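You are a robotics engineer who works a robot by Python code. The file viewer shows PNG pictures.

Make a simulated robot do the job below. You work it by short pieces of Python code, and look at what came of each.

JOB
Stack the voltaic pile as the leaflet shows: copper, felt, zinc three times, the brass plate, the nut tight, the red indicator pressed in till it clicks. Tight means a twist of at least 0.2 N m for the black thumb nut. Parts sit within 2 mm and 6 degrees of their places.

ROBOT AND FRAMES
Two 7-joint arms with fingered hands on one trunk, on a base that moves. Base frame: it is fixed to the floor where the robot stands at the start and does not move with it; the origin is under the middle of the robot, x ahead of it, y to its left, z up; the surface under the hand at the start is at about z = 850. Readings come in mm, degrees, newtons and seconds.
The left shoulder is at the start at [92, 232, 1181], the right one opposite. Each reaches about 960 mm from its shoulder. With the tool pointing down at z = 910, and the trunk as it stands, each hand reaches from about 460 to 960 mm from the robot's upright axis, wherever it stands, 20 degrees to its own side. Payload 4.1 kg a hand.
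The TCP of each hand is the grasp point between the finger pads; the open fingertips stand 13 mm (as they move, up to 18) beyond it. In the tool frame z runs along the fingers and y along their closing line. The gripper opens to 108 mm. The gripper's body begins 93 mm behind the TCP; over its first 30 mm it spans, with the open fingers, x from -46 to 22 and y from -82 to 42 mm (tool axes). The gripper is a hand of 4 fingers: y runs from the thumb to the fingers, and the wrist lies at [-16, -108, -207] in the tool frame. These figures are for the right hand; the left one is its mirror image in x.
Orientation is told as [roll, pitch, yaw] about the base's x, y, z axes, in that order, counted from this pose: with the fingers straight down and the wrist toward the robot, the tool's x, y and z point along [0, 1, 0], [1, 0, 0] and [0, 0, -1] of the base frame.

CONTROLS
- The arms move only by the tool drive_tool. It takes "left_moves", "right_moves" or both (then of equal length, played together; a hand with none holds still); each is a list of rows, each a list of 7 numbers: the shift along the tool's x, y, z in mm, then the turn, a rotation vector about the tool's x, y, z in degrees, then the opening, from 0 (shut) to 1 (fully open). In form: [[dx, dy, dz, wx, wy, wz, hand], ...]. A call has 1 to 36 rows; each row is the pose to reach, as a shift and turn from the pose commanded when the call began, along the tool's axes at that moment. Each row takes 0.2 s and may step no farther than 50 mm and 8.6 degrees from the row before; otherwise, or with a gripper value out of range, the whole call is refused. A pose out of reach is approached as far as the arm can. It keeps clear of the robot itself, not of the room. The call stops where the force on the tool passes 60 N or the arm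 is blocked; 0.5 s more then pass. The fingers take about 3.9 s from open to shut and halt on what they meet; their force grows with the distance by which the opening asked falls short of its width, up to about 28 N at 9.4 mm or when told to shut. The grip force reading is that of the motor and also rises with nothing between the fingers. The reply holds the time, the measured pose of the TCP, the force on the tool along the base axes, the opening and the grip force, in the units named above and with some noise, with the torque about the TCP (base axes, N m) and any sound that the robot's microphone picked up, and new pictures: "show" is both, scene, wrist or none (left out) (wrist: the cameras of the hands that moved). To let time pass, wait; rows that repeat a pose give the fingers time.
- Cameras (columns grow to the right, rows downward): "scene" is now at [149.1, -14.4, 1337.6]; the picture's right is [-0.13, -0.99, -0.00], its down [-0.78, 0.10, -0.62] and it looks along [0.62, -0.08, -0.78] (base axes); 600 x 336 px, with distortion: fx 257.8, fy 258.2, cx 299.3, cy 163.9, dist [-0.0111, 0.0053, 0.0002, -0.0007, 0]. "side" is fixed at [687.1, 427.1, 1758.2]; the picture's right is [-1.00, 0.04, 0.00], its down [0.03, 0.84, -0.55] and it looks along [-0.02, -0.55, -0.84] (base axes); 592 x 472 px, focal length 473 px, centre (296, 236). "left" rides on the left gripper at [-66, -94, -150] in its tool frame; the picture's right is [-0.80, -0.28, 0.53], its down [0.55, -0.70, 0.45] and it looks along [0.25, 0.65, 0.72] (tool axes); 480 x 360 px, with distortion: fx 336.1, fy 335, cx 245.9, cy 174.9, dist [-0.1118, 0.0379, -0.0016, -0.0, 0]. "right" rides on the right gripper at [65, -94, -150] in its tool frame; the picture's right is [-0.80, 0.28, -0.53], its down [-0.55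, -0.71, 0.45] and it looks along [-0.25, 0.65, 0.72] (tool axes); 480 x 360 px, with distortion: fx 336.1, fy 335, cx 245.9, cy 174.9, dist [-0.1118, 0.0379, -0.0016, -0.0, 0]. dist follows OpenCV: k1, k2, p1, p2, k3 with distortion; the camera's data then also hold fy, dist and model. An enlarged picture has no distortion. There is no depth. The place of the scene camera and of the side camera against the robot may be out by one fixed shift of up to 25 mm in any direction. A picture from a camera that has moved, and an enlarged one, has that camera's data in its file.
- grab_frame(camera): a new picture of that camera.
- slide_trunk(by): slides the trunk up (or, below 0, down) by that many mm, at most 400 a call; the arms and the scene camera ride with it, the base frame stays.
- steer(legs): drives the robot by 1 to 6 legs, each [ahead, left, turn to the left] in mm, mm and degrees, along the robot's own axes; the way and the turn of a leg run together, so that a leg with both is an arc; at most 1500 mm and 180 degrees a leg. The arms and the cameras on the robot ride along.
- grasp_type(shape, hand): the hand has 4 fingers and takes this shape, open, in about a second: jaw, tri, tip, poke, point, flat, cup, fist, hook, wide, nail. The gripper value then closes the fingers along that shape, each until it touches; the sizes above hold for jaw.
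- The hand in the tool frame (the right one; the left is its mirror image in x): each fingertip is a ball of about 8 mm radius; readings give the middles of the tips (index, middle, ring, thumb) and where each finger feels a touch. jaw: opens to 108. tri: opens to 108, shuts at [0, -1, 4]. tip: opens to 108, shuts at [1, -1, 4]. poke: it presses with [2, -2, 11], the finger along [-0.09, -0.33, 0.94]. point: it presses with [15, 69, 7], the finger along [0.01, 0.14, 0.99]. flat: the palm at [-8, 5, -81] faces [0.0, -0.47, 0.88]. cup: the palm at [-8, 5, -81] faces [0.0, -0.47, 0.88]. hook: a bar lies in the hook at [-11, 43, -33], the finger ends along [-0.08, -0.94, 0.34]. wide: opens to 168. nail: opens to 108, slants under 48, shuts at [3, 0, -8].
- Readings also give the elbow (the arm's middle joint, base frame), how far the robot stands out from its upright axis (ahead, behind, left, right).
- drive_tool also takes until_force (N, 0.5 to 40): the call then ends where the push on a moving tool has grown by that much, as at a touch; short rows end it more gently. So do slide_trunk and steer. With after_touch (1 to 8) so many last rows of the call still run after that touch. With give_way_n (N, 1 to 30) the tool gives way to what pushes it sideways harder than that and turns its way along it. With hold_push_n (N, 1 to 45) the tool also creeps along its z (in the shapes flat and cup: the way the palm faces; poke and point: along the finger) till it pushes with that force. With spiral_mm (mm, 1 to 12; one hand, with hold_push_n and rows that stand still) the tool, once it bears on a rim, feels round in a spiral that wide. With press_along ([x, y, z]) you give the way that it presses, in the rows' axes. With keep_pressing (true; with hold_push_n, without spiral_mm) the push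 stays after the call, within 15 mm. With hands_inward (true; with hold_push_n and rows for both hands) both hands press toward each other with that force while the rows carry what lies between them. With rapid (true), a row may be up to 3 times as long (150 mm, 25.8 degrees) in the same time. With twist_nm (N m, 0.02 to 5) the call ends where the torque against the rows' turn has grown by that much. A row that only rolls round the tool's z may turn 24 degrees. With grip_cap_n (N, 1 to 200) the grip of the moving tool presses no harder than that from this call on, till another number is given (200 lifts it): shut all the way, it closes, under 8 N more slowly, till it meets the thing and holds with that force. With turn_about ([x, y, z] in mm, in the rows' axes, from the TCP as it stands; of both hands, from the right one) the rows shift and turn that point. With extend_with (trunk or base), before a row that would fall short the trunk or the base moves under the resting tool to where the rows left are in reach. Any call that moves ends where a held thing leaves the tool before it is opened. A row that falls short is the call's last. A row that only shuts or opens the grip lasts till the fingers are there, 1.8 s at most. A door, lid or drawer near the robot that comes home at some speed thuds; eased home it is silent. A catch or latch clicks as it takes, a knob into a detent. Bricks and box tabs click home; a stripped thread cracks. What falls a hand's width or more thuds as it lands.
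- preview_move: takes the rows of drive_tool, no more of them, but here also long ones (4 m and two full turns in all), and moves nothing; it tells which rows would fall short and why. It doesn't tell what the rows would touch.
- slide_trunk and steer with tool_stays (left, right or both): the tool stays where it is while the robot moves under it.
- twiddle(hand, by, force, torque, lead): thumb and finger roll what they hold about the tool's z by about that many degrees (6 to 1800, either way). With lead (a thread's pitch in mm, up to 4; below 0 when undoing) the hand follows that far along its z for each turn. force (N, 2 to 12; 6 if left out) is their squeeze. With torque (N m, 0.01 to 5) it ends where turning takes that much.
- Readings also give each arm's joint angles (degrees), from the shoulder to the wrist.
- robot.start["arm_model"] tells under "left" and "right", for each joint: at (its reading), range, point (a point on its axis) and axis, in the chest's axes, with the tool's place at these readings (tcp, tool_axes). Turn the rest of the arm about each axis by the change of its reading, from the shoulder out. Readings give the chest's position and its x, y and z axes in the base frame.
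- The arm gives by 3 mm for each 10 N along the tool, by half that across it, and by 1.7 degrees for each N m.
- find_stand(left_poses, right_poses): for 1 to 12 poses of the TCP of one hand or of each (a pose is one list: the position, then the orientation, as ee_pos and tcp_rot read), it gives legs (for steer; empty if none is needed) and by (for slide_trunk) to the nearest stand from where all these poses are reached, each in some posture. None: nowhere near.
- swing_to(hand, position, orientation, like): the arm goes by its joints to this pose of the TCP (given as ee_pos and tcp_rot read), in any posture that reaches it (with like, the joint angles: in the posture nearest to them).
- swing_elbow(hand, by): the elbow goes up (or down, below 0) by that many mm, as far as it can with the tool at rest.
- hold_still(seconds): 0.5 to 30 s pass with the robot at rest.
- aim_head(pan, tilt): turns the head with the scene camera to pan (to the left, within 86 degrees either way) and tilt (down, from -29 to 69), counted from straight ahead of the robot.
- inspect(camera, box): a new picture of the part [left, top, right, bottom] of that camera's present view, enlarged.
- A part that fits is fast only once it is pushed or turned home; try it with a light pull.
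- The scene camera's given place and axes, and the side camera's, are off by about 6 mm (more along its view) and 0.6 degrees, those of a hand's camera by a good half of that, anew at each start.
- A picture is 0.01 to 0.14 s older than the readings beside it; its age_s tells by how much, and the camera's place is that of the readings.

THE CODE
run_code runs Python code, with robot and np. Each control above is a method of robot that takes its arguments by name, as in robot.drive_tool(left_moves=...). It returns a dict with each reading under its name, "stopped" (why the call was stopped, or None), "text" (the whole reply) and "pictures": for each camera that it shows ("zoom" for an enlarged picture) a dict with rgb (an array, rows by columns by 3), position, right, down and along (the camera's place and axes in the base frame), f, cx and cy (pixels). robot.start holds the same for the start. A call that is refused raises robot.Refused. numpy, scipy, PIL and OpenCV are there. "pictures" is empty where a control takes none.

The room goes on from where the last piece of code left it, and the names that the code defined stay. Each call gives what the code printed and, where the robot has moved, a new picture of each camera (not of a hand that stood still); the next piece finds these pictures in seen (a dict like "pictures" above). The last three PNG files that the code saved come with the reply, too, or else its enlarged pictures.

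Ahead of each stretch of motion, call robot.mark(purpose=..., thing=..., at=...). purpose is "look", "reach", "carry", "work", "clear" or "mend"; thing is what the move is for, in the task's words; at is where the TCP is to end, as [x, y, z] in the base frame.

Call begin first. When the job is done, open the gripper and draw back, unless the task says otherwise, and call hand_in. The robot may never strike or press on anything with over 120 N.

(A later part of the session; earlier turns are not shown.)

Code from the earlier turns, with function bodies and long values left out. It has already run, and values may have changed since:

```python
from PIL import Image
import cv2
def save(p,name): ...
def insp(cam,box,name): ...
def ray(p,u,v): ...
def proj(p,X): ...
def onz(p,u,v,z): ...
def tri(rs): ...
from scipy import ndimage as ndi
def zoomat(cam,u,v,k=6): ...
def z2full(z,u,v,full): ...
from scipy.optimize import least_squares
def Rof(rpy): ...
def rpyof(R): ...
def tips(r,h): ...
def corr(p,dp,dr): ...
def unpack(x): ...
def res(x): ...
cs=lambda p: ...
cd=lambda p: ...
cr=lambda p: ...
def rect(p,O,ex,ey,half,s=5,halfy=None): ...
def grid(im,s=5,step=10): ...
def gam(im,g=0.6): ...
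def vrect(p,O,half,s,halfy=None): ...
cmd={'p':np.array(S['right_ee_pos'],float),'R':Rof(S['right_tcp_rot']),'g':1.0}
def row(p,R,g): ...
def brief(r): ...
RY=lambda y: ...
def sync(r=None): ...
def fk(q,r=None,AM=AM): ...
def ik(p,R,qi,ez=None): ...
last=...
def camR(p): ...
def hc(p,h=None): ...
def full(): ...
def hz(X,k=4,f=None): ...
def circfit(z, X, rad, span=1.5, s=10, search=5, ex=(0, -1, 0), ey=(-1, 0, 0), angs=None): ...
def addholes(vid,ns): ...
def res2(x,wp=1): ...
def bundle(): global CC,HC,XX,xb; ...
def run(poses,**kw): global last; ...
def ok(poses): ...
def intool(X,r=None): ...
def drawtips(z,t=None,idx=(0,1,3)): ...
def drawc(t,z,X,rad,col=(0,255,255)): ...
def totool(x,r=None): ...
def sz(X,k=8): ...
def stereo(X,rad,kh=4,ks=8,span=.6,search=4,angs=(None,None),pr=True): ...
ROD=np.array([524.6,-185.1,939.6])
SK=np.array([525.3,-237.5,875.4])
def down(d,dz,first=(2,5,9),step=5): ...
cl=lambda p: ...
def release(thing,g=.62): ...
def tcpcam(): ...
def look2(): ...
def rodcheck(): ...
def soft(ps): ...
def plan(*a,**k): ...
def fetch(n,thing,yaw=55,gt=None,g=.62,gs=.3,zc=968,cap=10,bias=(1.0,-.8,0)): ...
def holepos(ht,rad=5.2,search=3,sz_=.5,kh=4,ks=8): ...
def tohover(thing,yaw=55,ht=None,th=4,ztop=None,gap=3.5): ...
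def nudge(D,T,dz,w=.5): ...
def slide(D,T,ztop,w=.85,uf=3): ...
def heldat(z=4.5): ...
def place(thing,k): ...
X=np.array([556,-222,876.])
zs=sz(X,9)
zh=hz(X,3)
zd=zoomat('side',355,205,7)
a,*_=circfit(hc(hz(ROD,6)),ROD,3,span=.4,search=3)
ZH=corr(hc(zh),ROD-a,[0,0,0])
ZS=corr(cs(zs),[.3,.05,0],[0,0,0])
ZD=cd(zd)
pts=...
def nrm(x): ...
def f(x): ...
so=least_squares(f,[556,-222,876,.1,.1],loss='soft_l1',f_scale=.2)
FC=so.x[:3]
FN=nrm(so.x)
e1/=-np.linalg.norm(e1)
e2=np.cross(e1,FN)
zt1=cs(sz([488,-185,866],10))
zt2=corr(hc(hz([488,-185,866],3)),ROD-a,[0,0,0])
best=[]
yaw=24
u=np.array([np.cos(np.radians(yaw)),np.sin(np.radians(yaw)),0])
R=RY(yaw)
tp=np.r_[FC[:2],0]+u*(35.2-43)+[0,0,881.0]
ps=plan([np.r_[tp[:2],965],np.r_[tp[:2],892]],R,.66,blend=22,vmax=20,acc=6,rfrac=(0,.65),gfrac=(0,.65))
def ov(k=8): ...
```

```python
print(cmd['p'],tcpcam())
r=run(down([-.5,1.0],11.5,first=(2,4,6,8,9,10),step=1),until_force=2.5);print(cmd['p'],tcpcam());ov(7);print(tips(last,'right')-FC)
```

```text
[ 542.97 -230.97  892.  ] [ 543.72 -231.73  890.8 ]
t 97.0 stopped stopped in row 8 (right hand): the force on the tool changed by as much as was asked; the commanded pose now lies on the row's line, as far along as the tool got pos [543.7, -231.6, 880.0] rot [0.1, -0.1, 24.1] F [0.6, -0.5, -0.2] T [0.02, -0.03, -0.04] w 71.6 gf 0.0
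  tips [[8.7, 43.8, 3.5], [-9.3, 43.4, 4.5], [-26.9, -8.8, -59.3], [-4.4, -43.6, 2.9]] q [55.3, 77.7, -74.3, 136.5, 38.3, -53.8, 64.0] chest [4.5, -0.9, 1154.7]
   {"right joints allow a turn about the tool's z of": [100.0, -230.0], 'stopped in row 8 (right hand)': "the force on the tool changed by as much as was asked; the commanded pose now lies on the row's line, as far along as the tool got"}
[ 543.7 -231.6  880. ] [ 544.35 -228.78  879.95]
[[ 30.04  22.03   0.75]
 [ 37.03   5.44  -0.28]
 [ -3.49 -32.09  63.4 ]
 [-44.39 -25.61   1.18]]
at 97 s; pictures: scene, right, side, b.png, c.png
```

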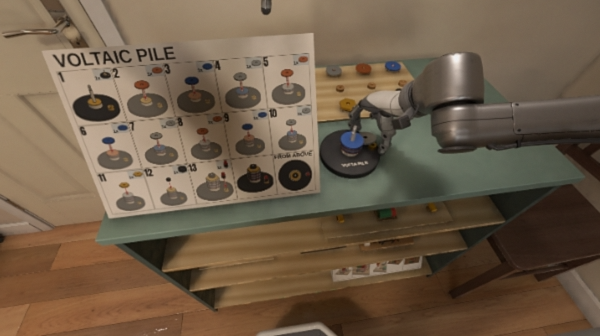

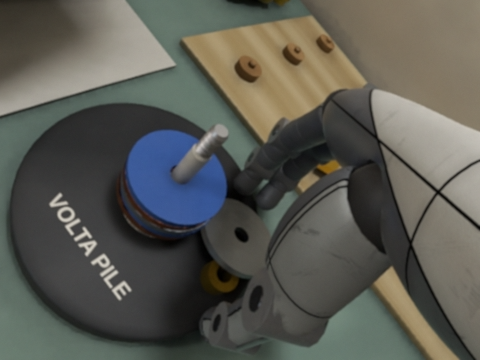

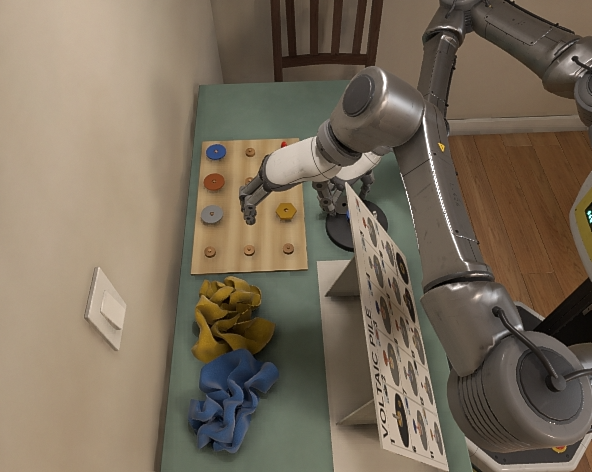

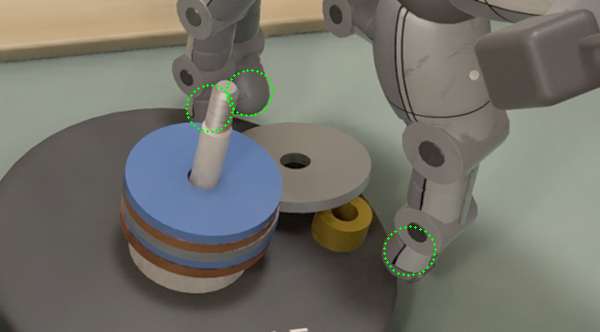

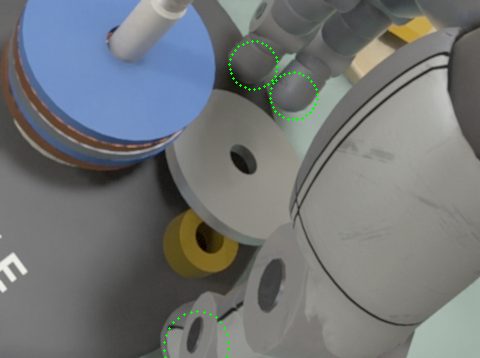

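```python
cmd['var']=.5
def meas(r): return (np.array(r['right_ee_pos'])+tcpcam())/2
def sync(r=None):
    r=r or last
    cmd.update(p=meas(r),R=Rof(r['right_tcp_rot']),var=.5)
def run(poses,free=False,**kw):
    global last
    r=robot.drive_tool(right_moves=[row(*q) for q in poses],**kw);last=r
    if r['stopped'] or 'out of reach' in r['text'] or any(k in kw for k in('hold_push_n','give_way_n')):
        sync(r);cmd['g']=poses[-1][2]
    else:
        cmd.update(p=np.array(poses[-1][0],float),R=poses[-1][1],g=poses[-1][2])
        if not kw:   # free air: pull my record of the commanded pose toward the readings
            e=meas(r)-cmd['p'];k=cmd['var']/(cmd['var']+.7);cmd['p']=cmd['p']+k*e;cmd['var']=cmd['var']*(1-k)+.01;print('  track err',e)
    brief(r);return r
sync()
p0=cmd['p']+[0,0,.6]
robot.mark(purpose='mend',thing='zinc disc',at=list(p0-u*26))
ps=[(p0-u*s,cmd['R'],cmd['g']) for s in (1,3,5.5,8,10.5,13,15.5,18,20.5,23,25,26)]
r=run(ps,until_force=6);ov(7);print(tips(last,'right')-FC)
```

```text
t 99.5 stopped None pos [519.8, -241.5, 882.1] rot [-0.1, -0.5, 24.2] F [1.4, 1.0, 1.9] T [0.02, -0.15, 0.01] w 73.6 gf 0.0
  tips [[9.5, 43.7, 3.6], [-8.5, 44.2, 5.0], [-26.9, -8.8, -59.3], [-4.4, -43.6, 2.9]] q [52.7, 81.2, -73.8, 140.1, 36.0, -53.1, 65.1] chest [4.2, -0.6, 1154.8]
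   {'right_touch': [[9.0, 41.1, 9.6], [-8.9, 41.9, 11.0], None, None], "right joints allow a turn about the tool's z of": [100.0, -230.0]}
[[  5.7   12.88   3.03]
 [ 13.55  -3.33   1.66]
 [-27.81 -41.96  65.53]
 [-68.23 -35.58   2.99]]
at 100 s; pictures: scene, right, side, b.png, c.png
```

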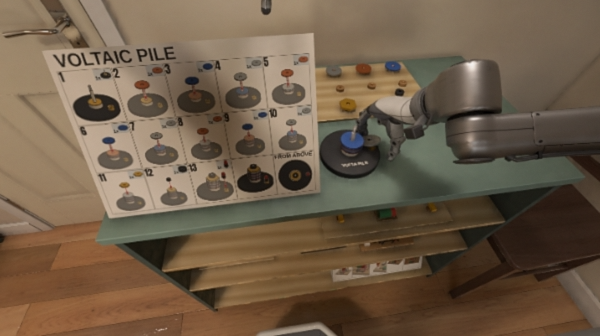

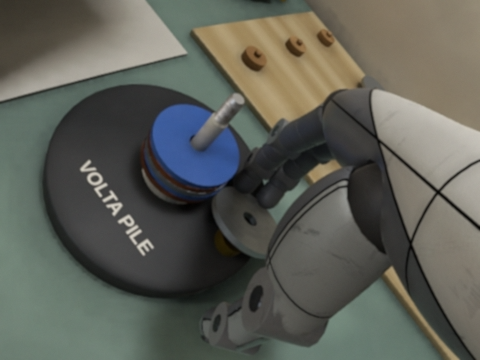

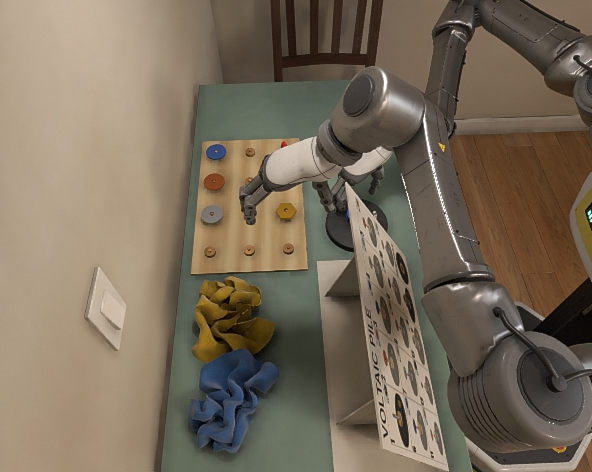

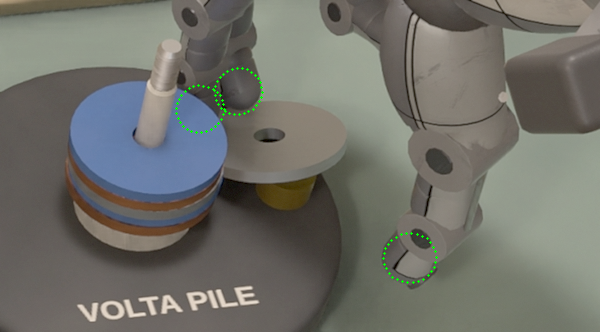

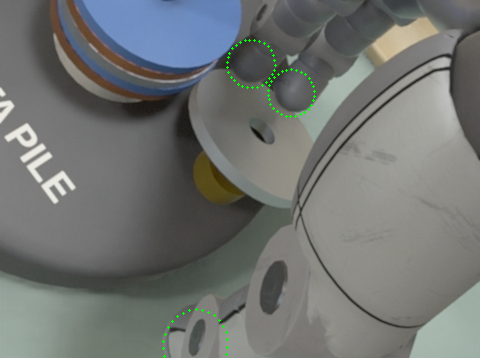

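```python
def basis(n):
    e1=np.cross([1,0,0],n);e1/=np.linalg.norm(e1);return e1,np.cross(e1,n)
def discfit(X,n,kh=2.5,ks=8):
    a,*_=circfit(hc(hz(ROD,6)),ROD,3,span=.4,search=4);print('hand cam shift',a-ROD)
    if np.linalg.norm(a-ROD)>3: a=ROD
    Z=[corr(hc(hz(X,kh)),ROD-a,[0,0,0]),corr(cs(sz(X,ks)),[.3,.05,0],[0,0,0])]
    x=np.r_[X,n[0]/n[2],n[1]/n[2]];an=np.radians(np.arange(0,360,4))
    for span in (3,2,1.2,.8):
        n=nrm(x);e1,e2=basis(n);rays=[]
        for z in Z:
            g=z['rgb'].astype(np.float32)
            for rad in (25,5.2):
                rr=rad+np.arange(-span,span,.05)*(1 if rad>10 else .7)
                P=x[:3]+rr[None,:,None]*(np.cos(an)[:,None,None]*e1+np.sin(an)[:,None,None]*e2)
                uv=proj(z,P.reshape(-1,3)).astype(np.float32).reshape(len(an),-1,2)
                pr=np.linalg.norm(ndi.gaussian_filter1d(cv2.remap(g,uv[...,0],uv[...,1],cv2.INTER_LINEAR),3,axis=1,order=1,mode='nearest'),axis=2)
                for i in range(len(an)):
                    pk=[j for j in range(1,pr.shape[1]-1) if pr[i,j]>=pr[i,j-1] and pr[i,j]>pr[i,j+1] and pr[i,j]>max(.7,.3*pr[i].max())]
                    if pk: j=pk[0] if rad>10 else pk[-1];rays.append(np.r_[z['position'],P[i,j]-z['position'],rad])
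        A=np.array(rays)
        def f(x):
            n=nrm(x);t=((x[:3]-A[:,:3])@n)/(A[:,3:6]@n);return np.linalg.norm(A[:,:3]+A[:,3:6]*t[:,None]-x[:3],axis=1)-A[:,6]
        so=least_squares(f,x,loss='cauchy',f_scale=span/5);x=so.x
    n=nrm(x);e1,e2=basis(n)
    print('centre',x[:3],'tilt',np.degrees(np.arccos(n[2])).round(1),'az',np.degrees(np.arctan2(n[1],n[0])).round(0),'med',np.median(abs(so.fun)).round(2))
    ts=[]
    for z in Z:
        t=gam(rect(z,x[:3],e1,e2,32,7));cv2.circle(t,(224,224),175,(0,255,0),1);cv2.circle(t,(224,224),36,(0,255,0),1);ts.append(t)
    Image.fromarray(np.hstack(ts)).save('a.png')
    return x[:3],n
Xg=totool([0,5,4]);g_=tri([ray(corr(cs(sz(Xg,7)),[.3,.05,0],[0,0,0]),269,135),ray(hc(hz(Xg,2)),262,131)]);print(g_)
FC2,FN2=discfit(g_[0],np.array([.35,.15,.92]));print(FC2-SK,FC2-ROD)
```

```text
(array([ 539.77, -234.21,  878.73]), [0.5, 0.5])
hand cam shift [1.78 0.66 0.  ]
centre [ 539.92 -234.54  877.83] tilt 20.6 az 19.0 med 0.18
[14.62  2.96  2.43] [ 15.32 -49.44 -61.77]
at 100 s; pictures: a.png
```

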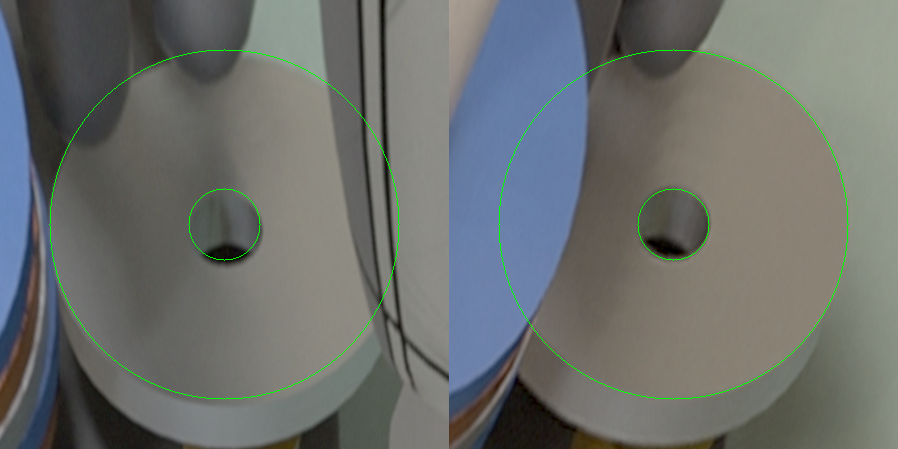

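```python
p0=cmd['p'].copy();print(p0,tcpcam())
u2=np.array([np.cos(np.radians(16)),np.sin(np.radians(16)),0]);v2=np.array([-u2[1],u2[0],0])
print((tips(last,'right')-FC2)@u2,(tips(last,'right')-FC2)@v2)
ps=[(p0+u2*s+v2*t+[0,0,z],RY(y),cmd['g']) for s,t,z,y in ((1,0,2,23),(5,-.5,2.5,20),(9,-1,2,17),(10.5,-1,0,16),(10.5,-1,-1.5,16))]
robot.mark(purpose='mend',thing='zinc disc',at=list(ps[-1][0]))
r=run(ps,until_force=6);ov(7)
FC2,FN2=discfit(FC2,FN2);print(FC2-SK)
print((tips(last,'right')-FC2)@u2,(tips(last,'right')-FC2)@v2,tcpcam())
```

```text
[ 520.27 -240.77  880.58] [ 520.75 -239.84  882.74]
[ 20.67  23.75 -26.66 -63.76] [ 14.49  -3.25 -28.99 -11.72]
t 101.0 stopped None pos [530.0, -238.2, 881.7] rot [-0.2, -0.2, 15.9] F [-1.7, 0.5, 2.0] T [0.02, -0.08, 0.07] w 72.4 gf 0.0
  tips [[8.7, 41.7, 5.0], [-8.8, 43.1, 5.2], [-26.9, -8.8, -59.3], [-4.4, -43.6, 2.9]] q [52.6, 78.0, -73.0, 139.7, 33.7, -60.7, 73.1] chest [4.1, -0.9, 1154.8]
   {'right_touch': [[13.2, 45.7, 12.5], None, None, None], "right joints allow a turn about the tool's z of": [90.0, -240.0]}
hand cam shift [2.83 0.36 0.  ]
centre [ 537.33 -235.04  879.31] tilt 20.5 az 10.0 med 0.17
[12.03  2.46  3.91]
[ 33.81  35.18 -16.97 -51.52] [  7.59  -9.91 -27.69  -5.35] [ 531.04 -238.54  880.76]
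at 101 s; pictures: scene, right, side, b.png, c.png, a.png
```

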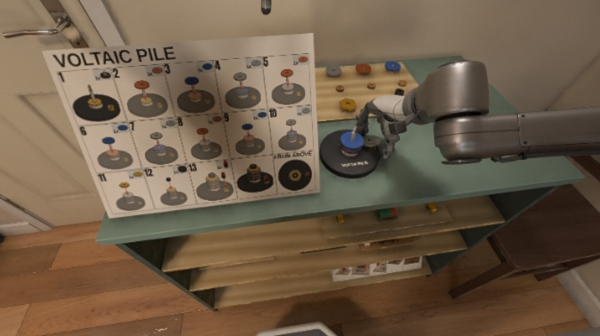

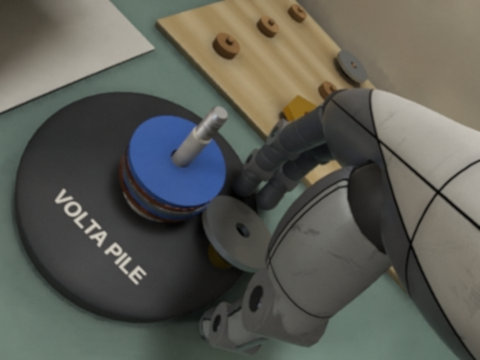

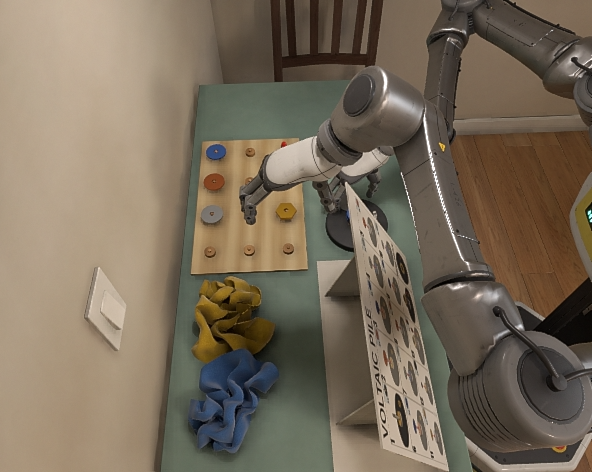

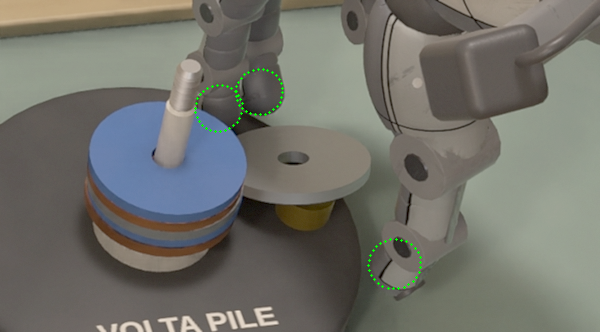

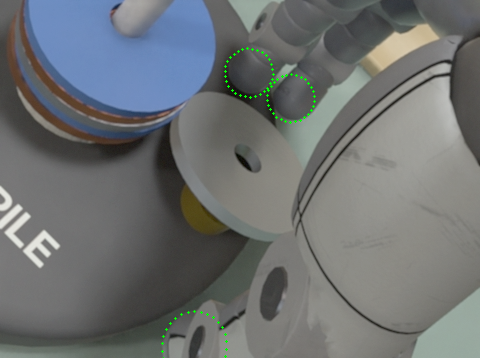

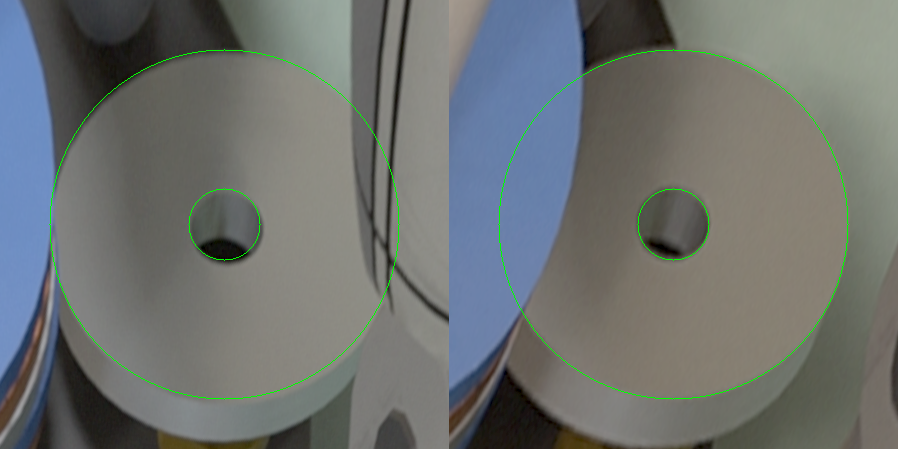

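```python
p0=cmd['p'].copy()
ps=[(p0-u2*s,cmd['R'],cmd['g']) for s in (1,3,5,6.5,8,9.5,11,12.5,13.5,14)]
robot.mark(purpose='mend',thing='zinc disc',at=list(ps[-1][0]))
r=run(ps,hold_push_n=3);ov(7)
print((tips(last,'right')-FC2)@u2,(tips(last,'right')-FC2)@v2,tcpcam())
FC3,FN3=discfit(FC2-u2*6+[0,0,1.5],np.array([.42,.09,.9]));print(FC3-SK)
```

```text
t 103.3 stopped None pos [517.3, -243.5, 879.6] rot [-0.3, -0.3, 15.9] F [2.7, 0.3, 3.7] T [0.06, -0.14, -0.04] w 71.9 gf 0.1
  tips [[9.7, 42.6, 4.6], [-8.6, 41.5, 4.5], [-26.9, -8.8, -59.3], [-4.4, -43.6, 2.9]] q [51.0, 79.6, -72.8, 141.6, 32.1, -60.7, 74.0] chest [4.4, -0.8, 1154.7]
   {'right_touch': [[10.2, 39.6, 9.5], [-5.7, 41.2, 12.0], None, None], "right joints allow a turn about the tool's z of": [90.0, -240.0]}
[ 21.05  19.92 -30.74 -65.18] [  6.99 -11.31 -29.18  -6.95] [ 517.56 -243.12  880.64]
hand cam shift [1.95 0.39 0.  ]
centre [ 533.27 -235.74  879.7 ] tilt 26.4 az 17.0 med 0.19
[7.97 1.76 4.3 ]
at 103 s; pictures: scene, right, side, b.png, c.png, a.png
```

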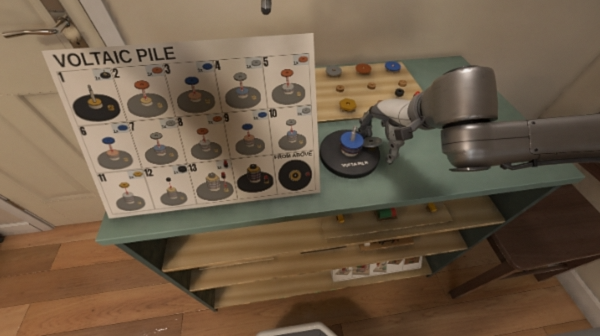

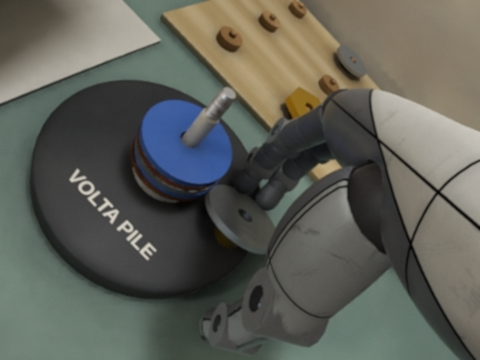

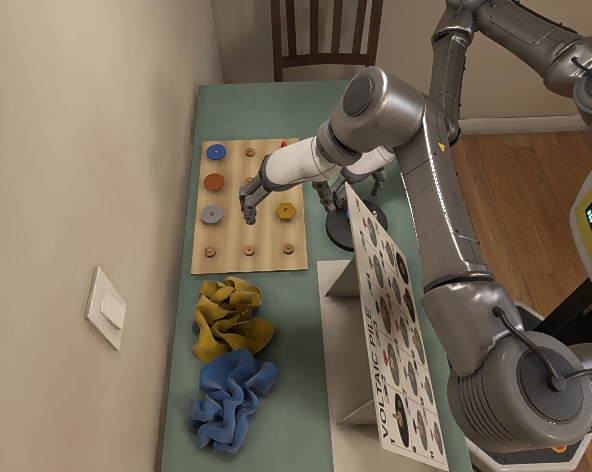

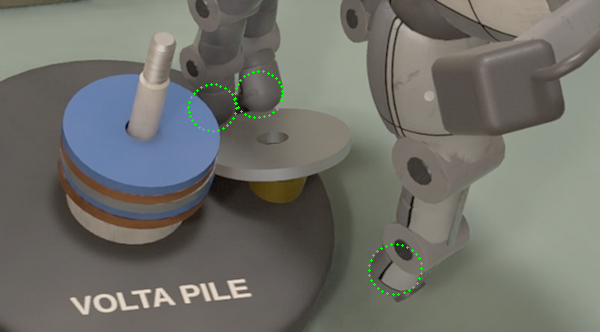

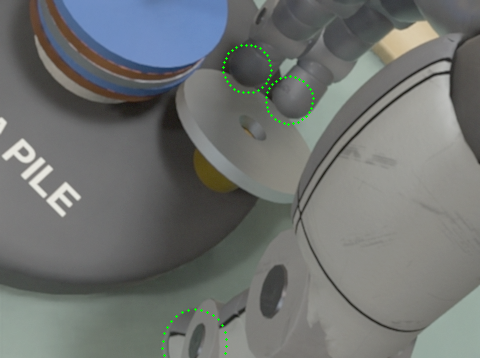

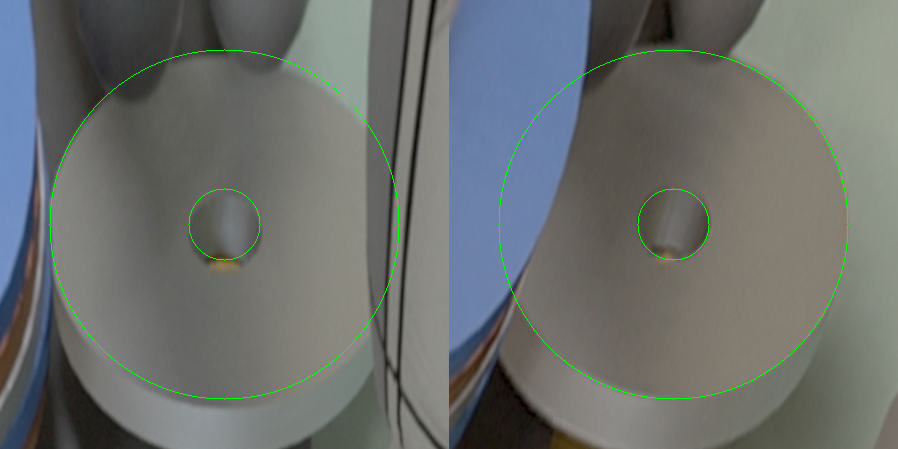

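```python
p0=cmd['p'].copy()
ps=[(p0-u2*s+[0,0,z],cmd['R'],cmd['g']) for s,z in ((1,0),(2.2,0),(3.4,.3),(4,1.5),(4.3,3.5),(4.5,6),(4.5,8.5),(4.5,11),(4,13))]
robot.mark(purpose='mend',thing='zinc disc',at=list(ps[-1][0]))
r=run(ps,until_force=8);ov(7)
FC3,FN3=discfit(SK+[4,1,4],np.array([0,0,1.]));print(FC3-SK)
```

```text
t 105.6 stopped None pos [510.4, -244.3, 892.5] rot [-0.2, -0.2, 16.2] F [-0.7, 0.0, 0.9] T [-0.01, -0.02, 0.0] w 73.6 gf 0.0
  tips [[8.6, 43.5, 4.6], [-9.6, 43.1, 4.7], [-26.9, -8.8, -59.3], [-4.4, -43.6, 2.9]] q [52.1, 80.9, -72.1, 143.2, 34.4, -61.2, 73.7] chest [4.2, -0.9, 1154.8]
   {"right joints allow a turn about the tool's z of": [90.0, -240.0]}
hand cam shift [2.28 0.04 0.  ]
centre [ 528.77 -235.48  880.21] tilt 5.0 az 27.0 med 0.19
[3.47 2.02 4.81]
at 106 s; pictures: scene, right, side, b.png, c.png, a.png
```

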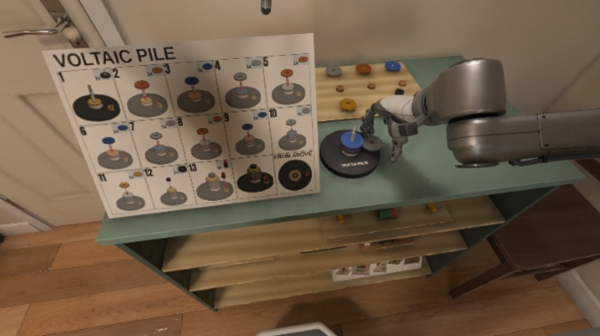

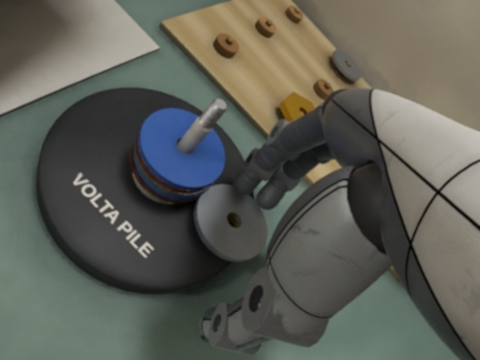

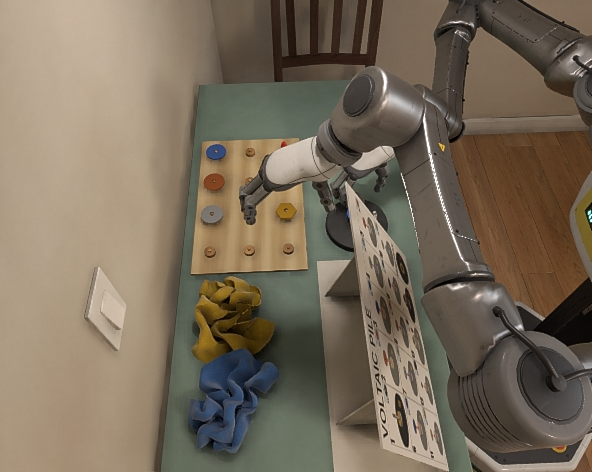

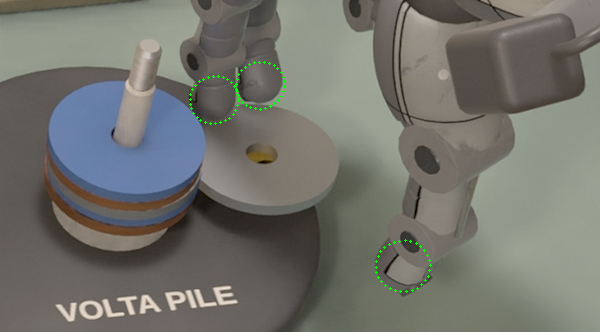

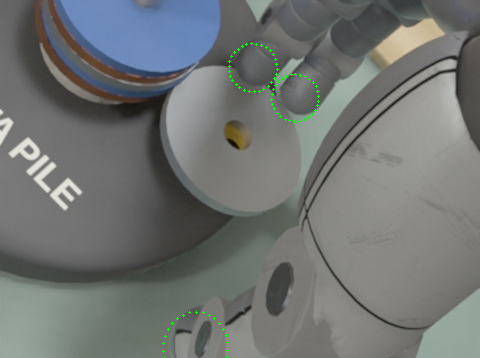

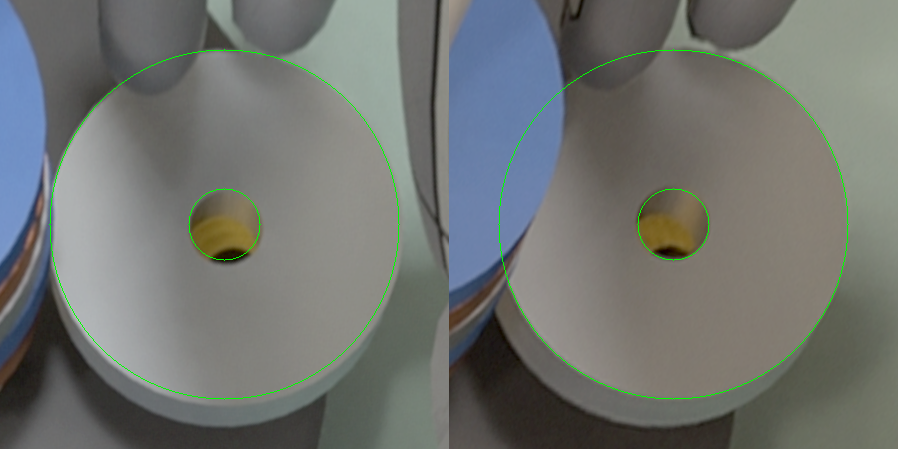

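```python
GT=np.array([-0.8,0,3.4])
R=RY(16);DT=np.array([528.8,-235.5,879.6])
gp=DT+[1.8,0,0]-R@GT
robot.mark(purpose='mend',thing='zinc disc',at=list(gp))
ps=plan([np.r_[gp[:2],cmd['p'][2]+2],gp],R,.62,blend=6,vmax=8,acc=3);print(len(ps))
r=run(ps);ov(7)
heldat(3.4);print(meas(last))
FC3,FN3=discfit(DT,np.array([0,0,1.]));print(FC3-SK)
```

```text
6
  track err [-1.58 -0.07 -0.99]
t 107.2 stopped None pos [528.7, -235.0, 881.8] rot [0.0, 0.6, 15.9] F [0.2, 0.6, 0.1] T [0.02, -0.02, 0.03] w 66.4 gf 0.0
  tips [[9.1, 41.5, 3.9], [-8.9, 41.8, 5.0], [-26.9, -8.8, -59.3], [-3.1, -40.9, 3.0]] q [52.8, 77.4, -72.3, 139.9, 35.3, -61.7, 72.8] chest [4.2, -0.9, 1154.8]
   {"right joints allow a turn about the tool's z of": [90.0, -240.0]}
held at [-1.62  1.65  3.38] 5.28
[ 528.8  -234.8   882.01]
hand cam shift [2.13 0.32 0.  ]
centre [ 527.77 -235.23  880.73] tilt 0.2 az 68.0 med 0.13
[2.47 2.27 5.33]
at 107 s; pictures: scene, right, side, b.png, c.png, a.png
```

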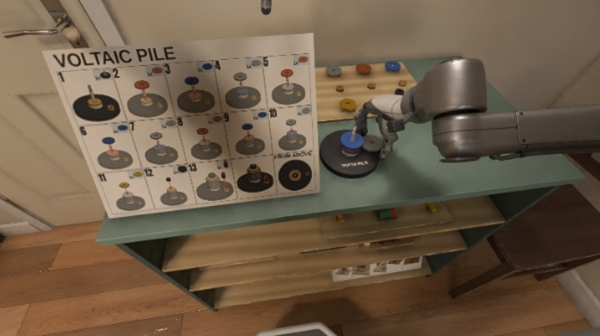

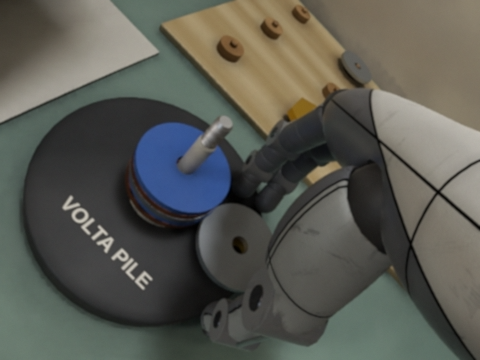

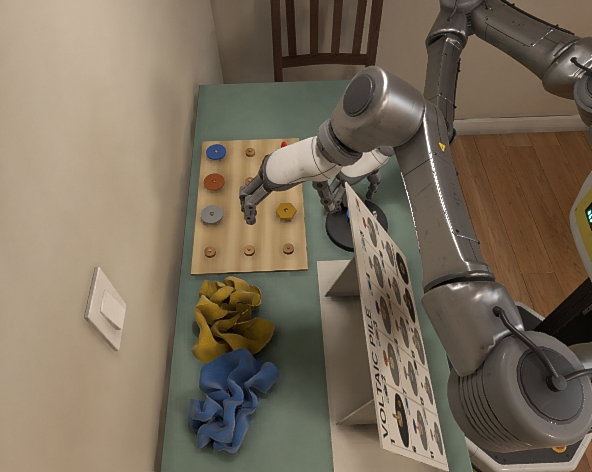

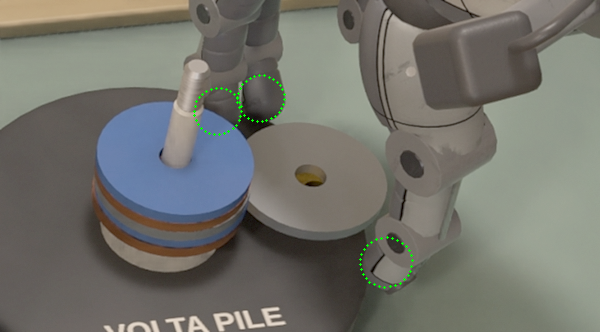

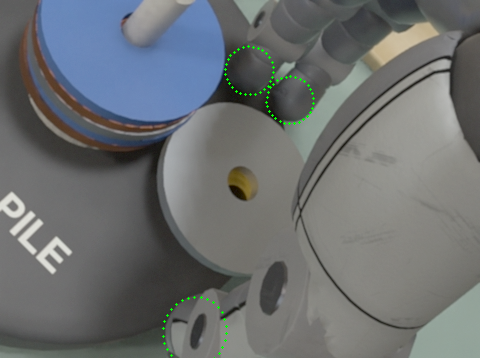

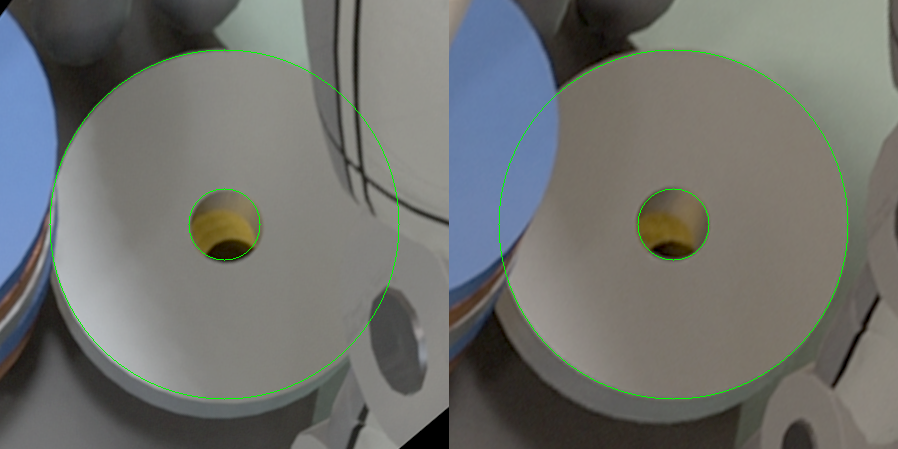

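```python
def gripq(r=None):
    r=r or last
    tc=r.get('right_touch',[None]*4);d=[np.array(c)-t for c,t in zip(tc,r['right_fingertips']) if c is not None]
    s=np.mean([x[2] for x in d]) if d else 99;print('contacts',len(d),'below tip centre by',np.round([x[2] for x in d],1));return len(d),s
gp=cmd['p']+[.3,-.3,.7]
r=run([(gp,cmd['R'],.57),(gp,cmd['R'],.3)],grip_cap_n=8);gripq();ht=heldat(3.2);ov(7);print(meas(last))
```

```text
t 109.1 stopped None pos [529.0, -235.0, 881.5] rot [0.0, 0.6, 15.9] F [0.0, 0.2, 0.0] T [-0.01, 0.0, -0.01] w 45.0 gf 7.5
  tips [[8.7, 29.4, 4.5], [-9.1, 30.0, 4.5], [-26.5, -8.0, -65.1], [-1.8, -28.8, 3.7]] q [52.8, 77.4, -72.3, 139.8, 35.2, -61.7, 72.8] chest [4.4, -0.9, 1154.7]
   {'right_touch': [[6.3, 25.1, 3.8], [-8.8, 24.8, 1.7], None, [-3.1, -23.1, 2.8]], "right joints allow a turn about the tool's z of": [90.0, -240.0]}
contacts 3 below tip centre by [-0.7 -2.8 -0.9]
held at [-1.87  2.79  3.17] 5.36
[ 529.05 -234.8   881.71]
at 109 s; pictures: scene, right, side, b.png, c.png
```

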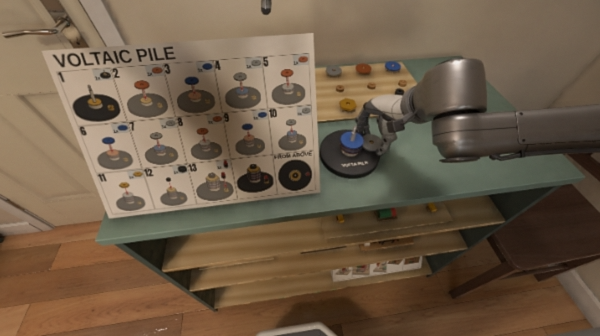

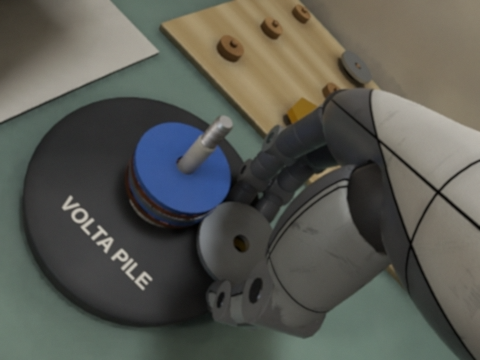

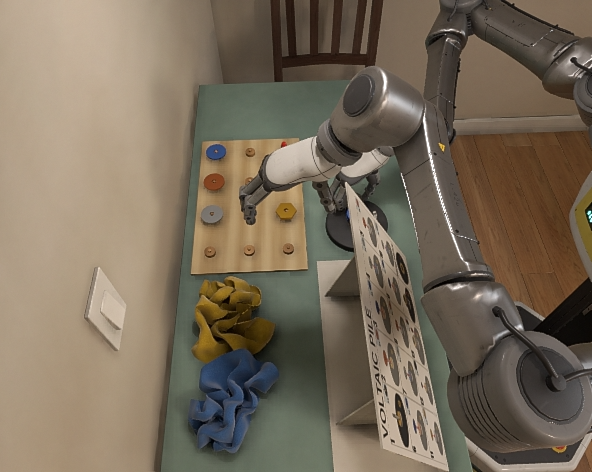

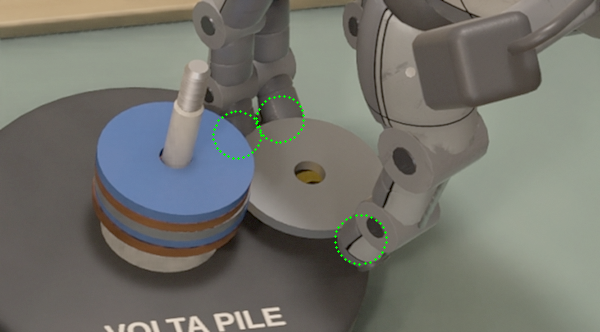

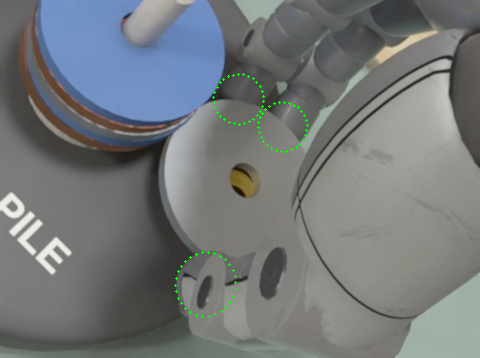

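```python
FC3,FN3=discfit(FC3,np.array([0,0,1.]));print(FC3-SK)
```

```text
hand cam shift [2.06 0.31 0.  ]
centre [ 528.47 -235.14  881.36] tilt 2.1 az 164.0 med 0.17
[3.17 2.36 5.96]
at 109 s; pictures: a.png
```

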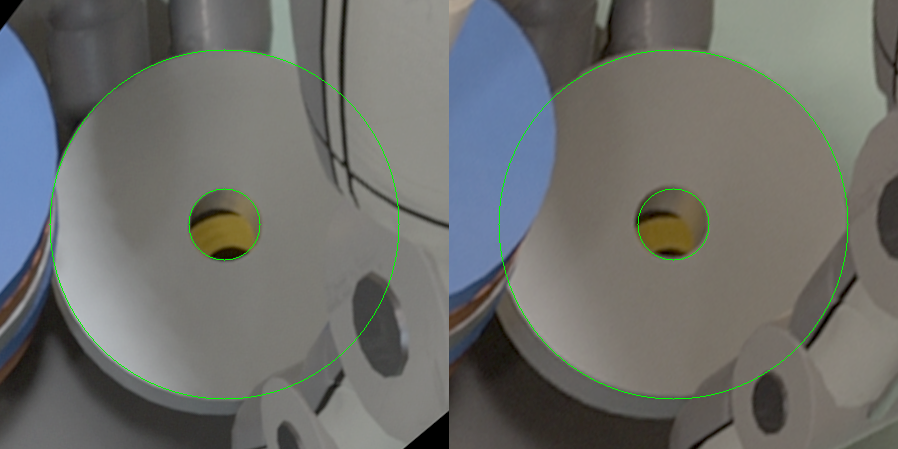

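```python
gp=cmd['p']+[.3,-.5,2.0]
r=run([(cmd['p'],cmd['R'],.52),(gp,cmd['R'],.53)]);print(meas(last));heldat(3.2)
```

```text
track err [-0.92  0.41 -0.48]
t 110.8 stopped None pos [529.5, -235.1, 885.2] rot [0.0, 0.6, 15.9] F [0.1, 0.8, -0.2] T [0.03, 0.03, 0.02] w 56.2 gf 0.0
  tips [[8.6, 34.4, 3.7], [-8.4, 35.8, 4.1], [-27.4, -8.3, -60.4], [-2.9, -36.3, 3.9]] q [53.1, 77.6, -72.1, 139.9, 35.7, -61.7, 72.7] chest [4.4, -0.9, 1154.8]
   {"right joints allow a turn about the tool's z of": [90.0, -240.0]}
[ 529.4  -235.15  884.81]
held at [0.09 0.78 3.19] 5.19
at 111 s; pictures: scene, right, side, 481_zoom.png
```

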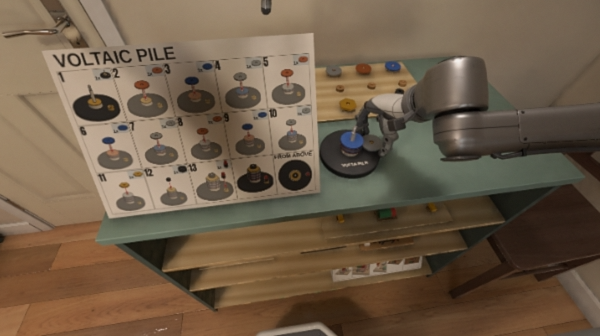

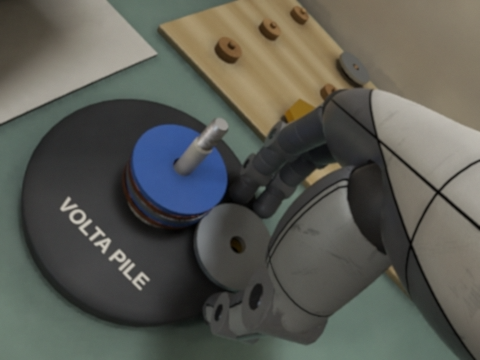

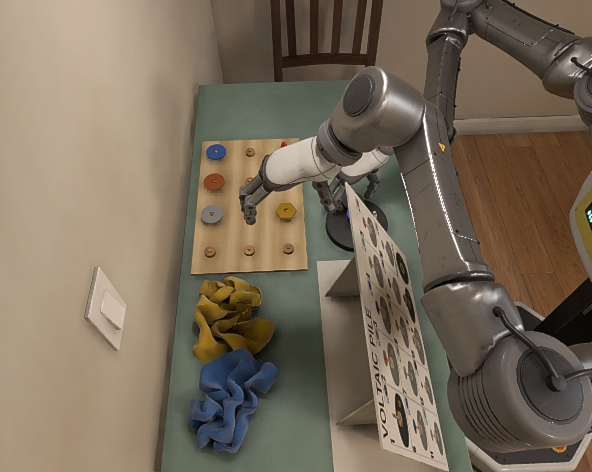

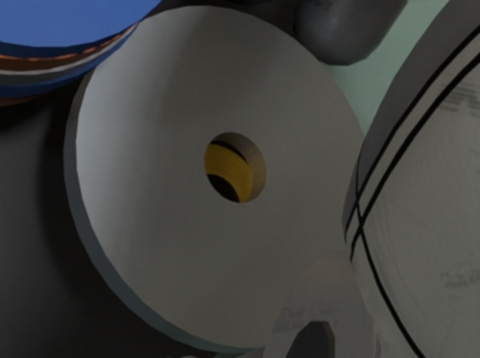

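```python
gp=cmd['p']+[0,0,-.5]
r=run([(gp,cmd['R'],.3)],grip_cap_n=8);gripq();ht=heldat(4);print(meas(last))
FC3,FN3=discfit(FC3,np.array([0,0,1.]));print(FC3-SK)
```

```text
t 111.9 stopped None pos [529.6, -235.1, 885.0] rot [0.0, 0.6, 15.9] F [0.5, 0.7, 0.8] T [0.0, 0.01, 0.02] w 44.1 gf 8.4
  tips [[8.6, 29.8, 3.7], [-8.5, 29.8, 4.4], [-27.6, -6.7, -63.9], [-1.6, -28.3, 3.4]] q [53.1, 77.6, -72.2, 139.9, 35.7, -61.7, 72.7] chest [4.4, -0.9, 1154.7]
   {'right_touch': [[7.1, 25.1, 3.5], [-9.2, 24.7, 4.2], None, [-2.6, -23.2, 3.1]], "right joints allow a turn about the tool's z of": [90.0, -240.0]}
contacts 3 below tip centre by [-0.2 -0.2 -0.3]
held at [-0.88  1.78  3.98] 5.21
[ 529.5  -235.15  884.66]
hand cam shift [1.74 0.56 0.  ]
centre [ 529.46 -235.83  880.67] tilt 0.2 az -46.0 med 0.18
[4.16 1.67 5.27]
at 112 s; pictures: scene, right, side, a.png
```

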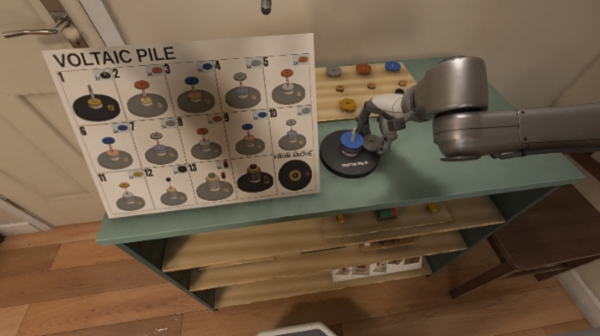

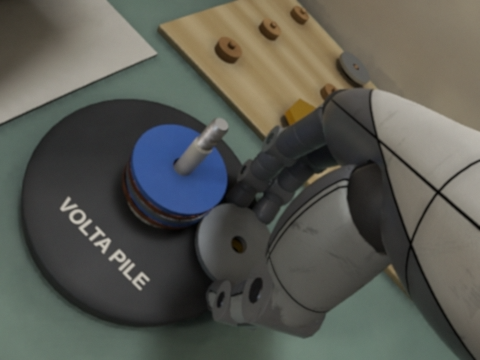

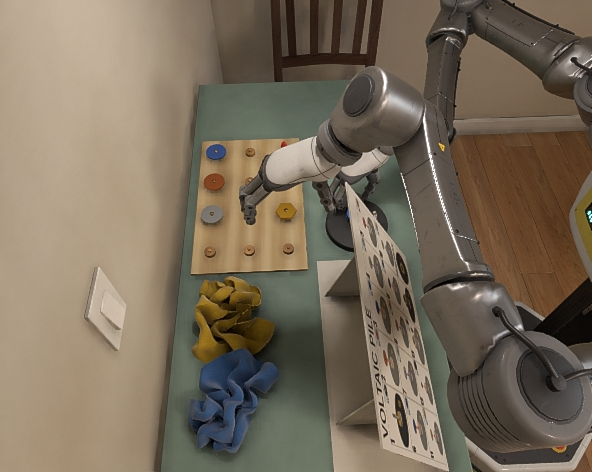

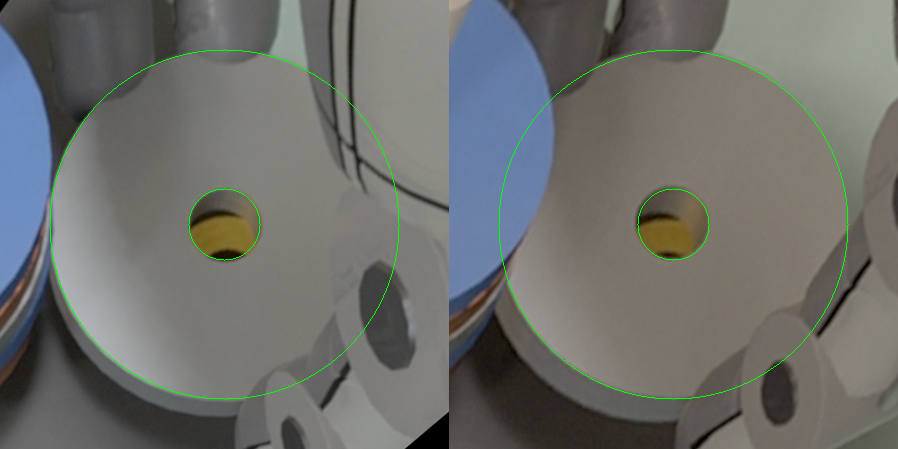

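```python
R=RY(55);tp=ROD+[0,0,7.5]-R@ht;p0=cmd['p'].copy()
robot.mark(purpose='carry',thing='zinc disc',at=[tp[0],tp[1],909])
ps=plan([p0+[1,-9,1.5],p0+[1,-10,965-p0[2]],np.r_[tp[:2],967],tp],R,blend=[4,22,12],vmax=14,acc=4,rfrac=(.35,.9));print(len(ps),[np.round(q[0]-p0,1) for q in ps[:4]])
if ok(ps):
    r=run(ps);gripq()
    if not r['stopped']: D,T,c=holepos(ht)
look2()
```

```text
16 [array([ 0.3, -2.8,  0.5]), array([ 1. , -8.6,  3.2]), array([ 1. , -9.2, 13.8]), array([ 1. , -9.3, 27.3])]
  track err [-0.26  0.88 -1.58]
t 115.6 stopped None pos [522.9, -185.5, 949.8] rot [0.3, 0.4, 55.0] F [0.0, -0.5, -0.8] T [-0.01, -0.02, -0.03] w 43.4 gf 7.9
  tips [[9.3, 29.0, 3.7], [-8.5, 29.8, 4.4], [-27.1, -5.2, -70.6], [-1.6, -28.3, 3.4]] q [67.7, 79.7, -70.7, 137.3, 73.2, -46.0, 24.5] chest [4.5, -0.8, 1154.6]
   {'right_touch': [[6.1, 23.8, 4.0], [-8.7, 24.0, 3.5], None, [-3.5, -22.0, 2.4]], "right joints allow a turn about the tool's z of": [130.0, -210.0]}
contacts 3 below tip centre by [ 0.3 -0.9 -1. ]
hole-rod [-0.93 -0.52  5.74] in tool [-1.47  0.66  3.83] e [-0.18 -0.46 -0.03] cost 1.4 r 5.2 5.18 True True lag [ 0.68 -0.54  1.52]
at 116 s; pictures: scene, right, side, a.png, b.png, c.png
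```

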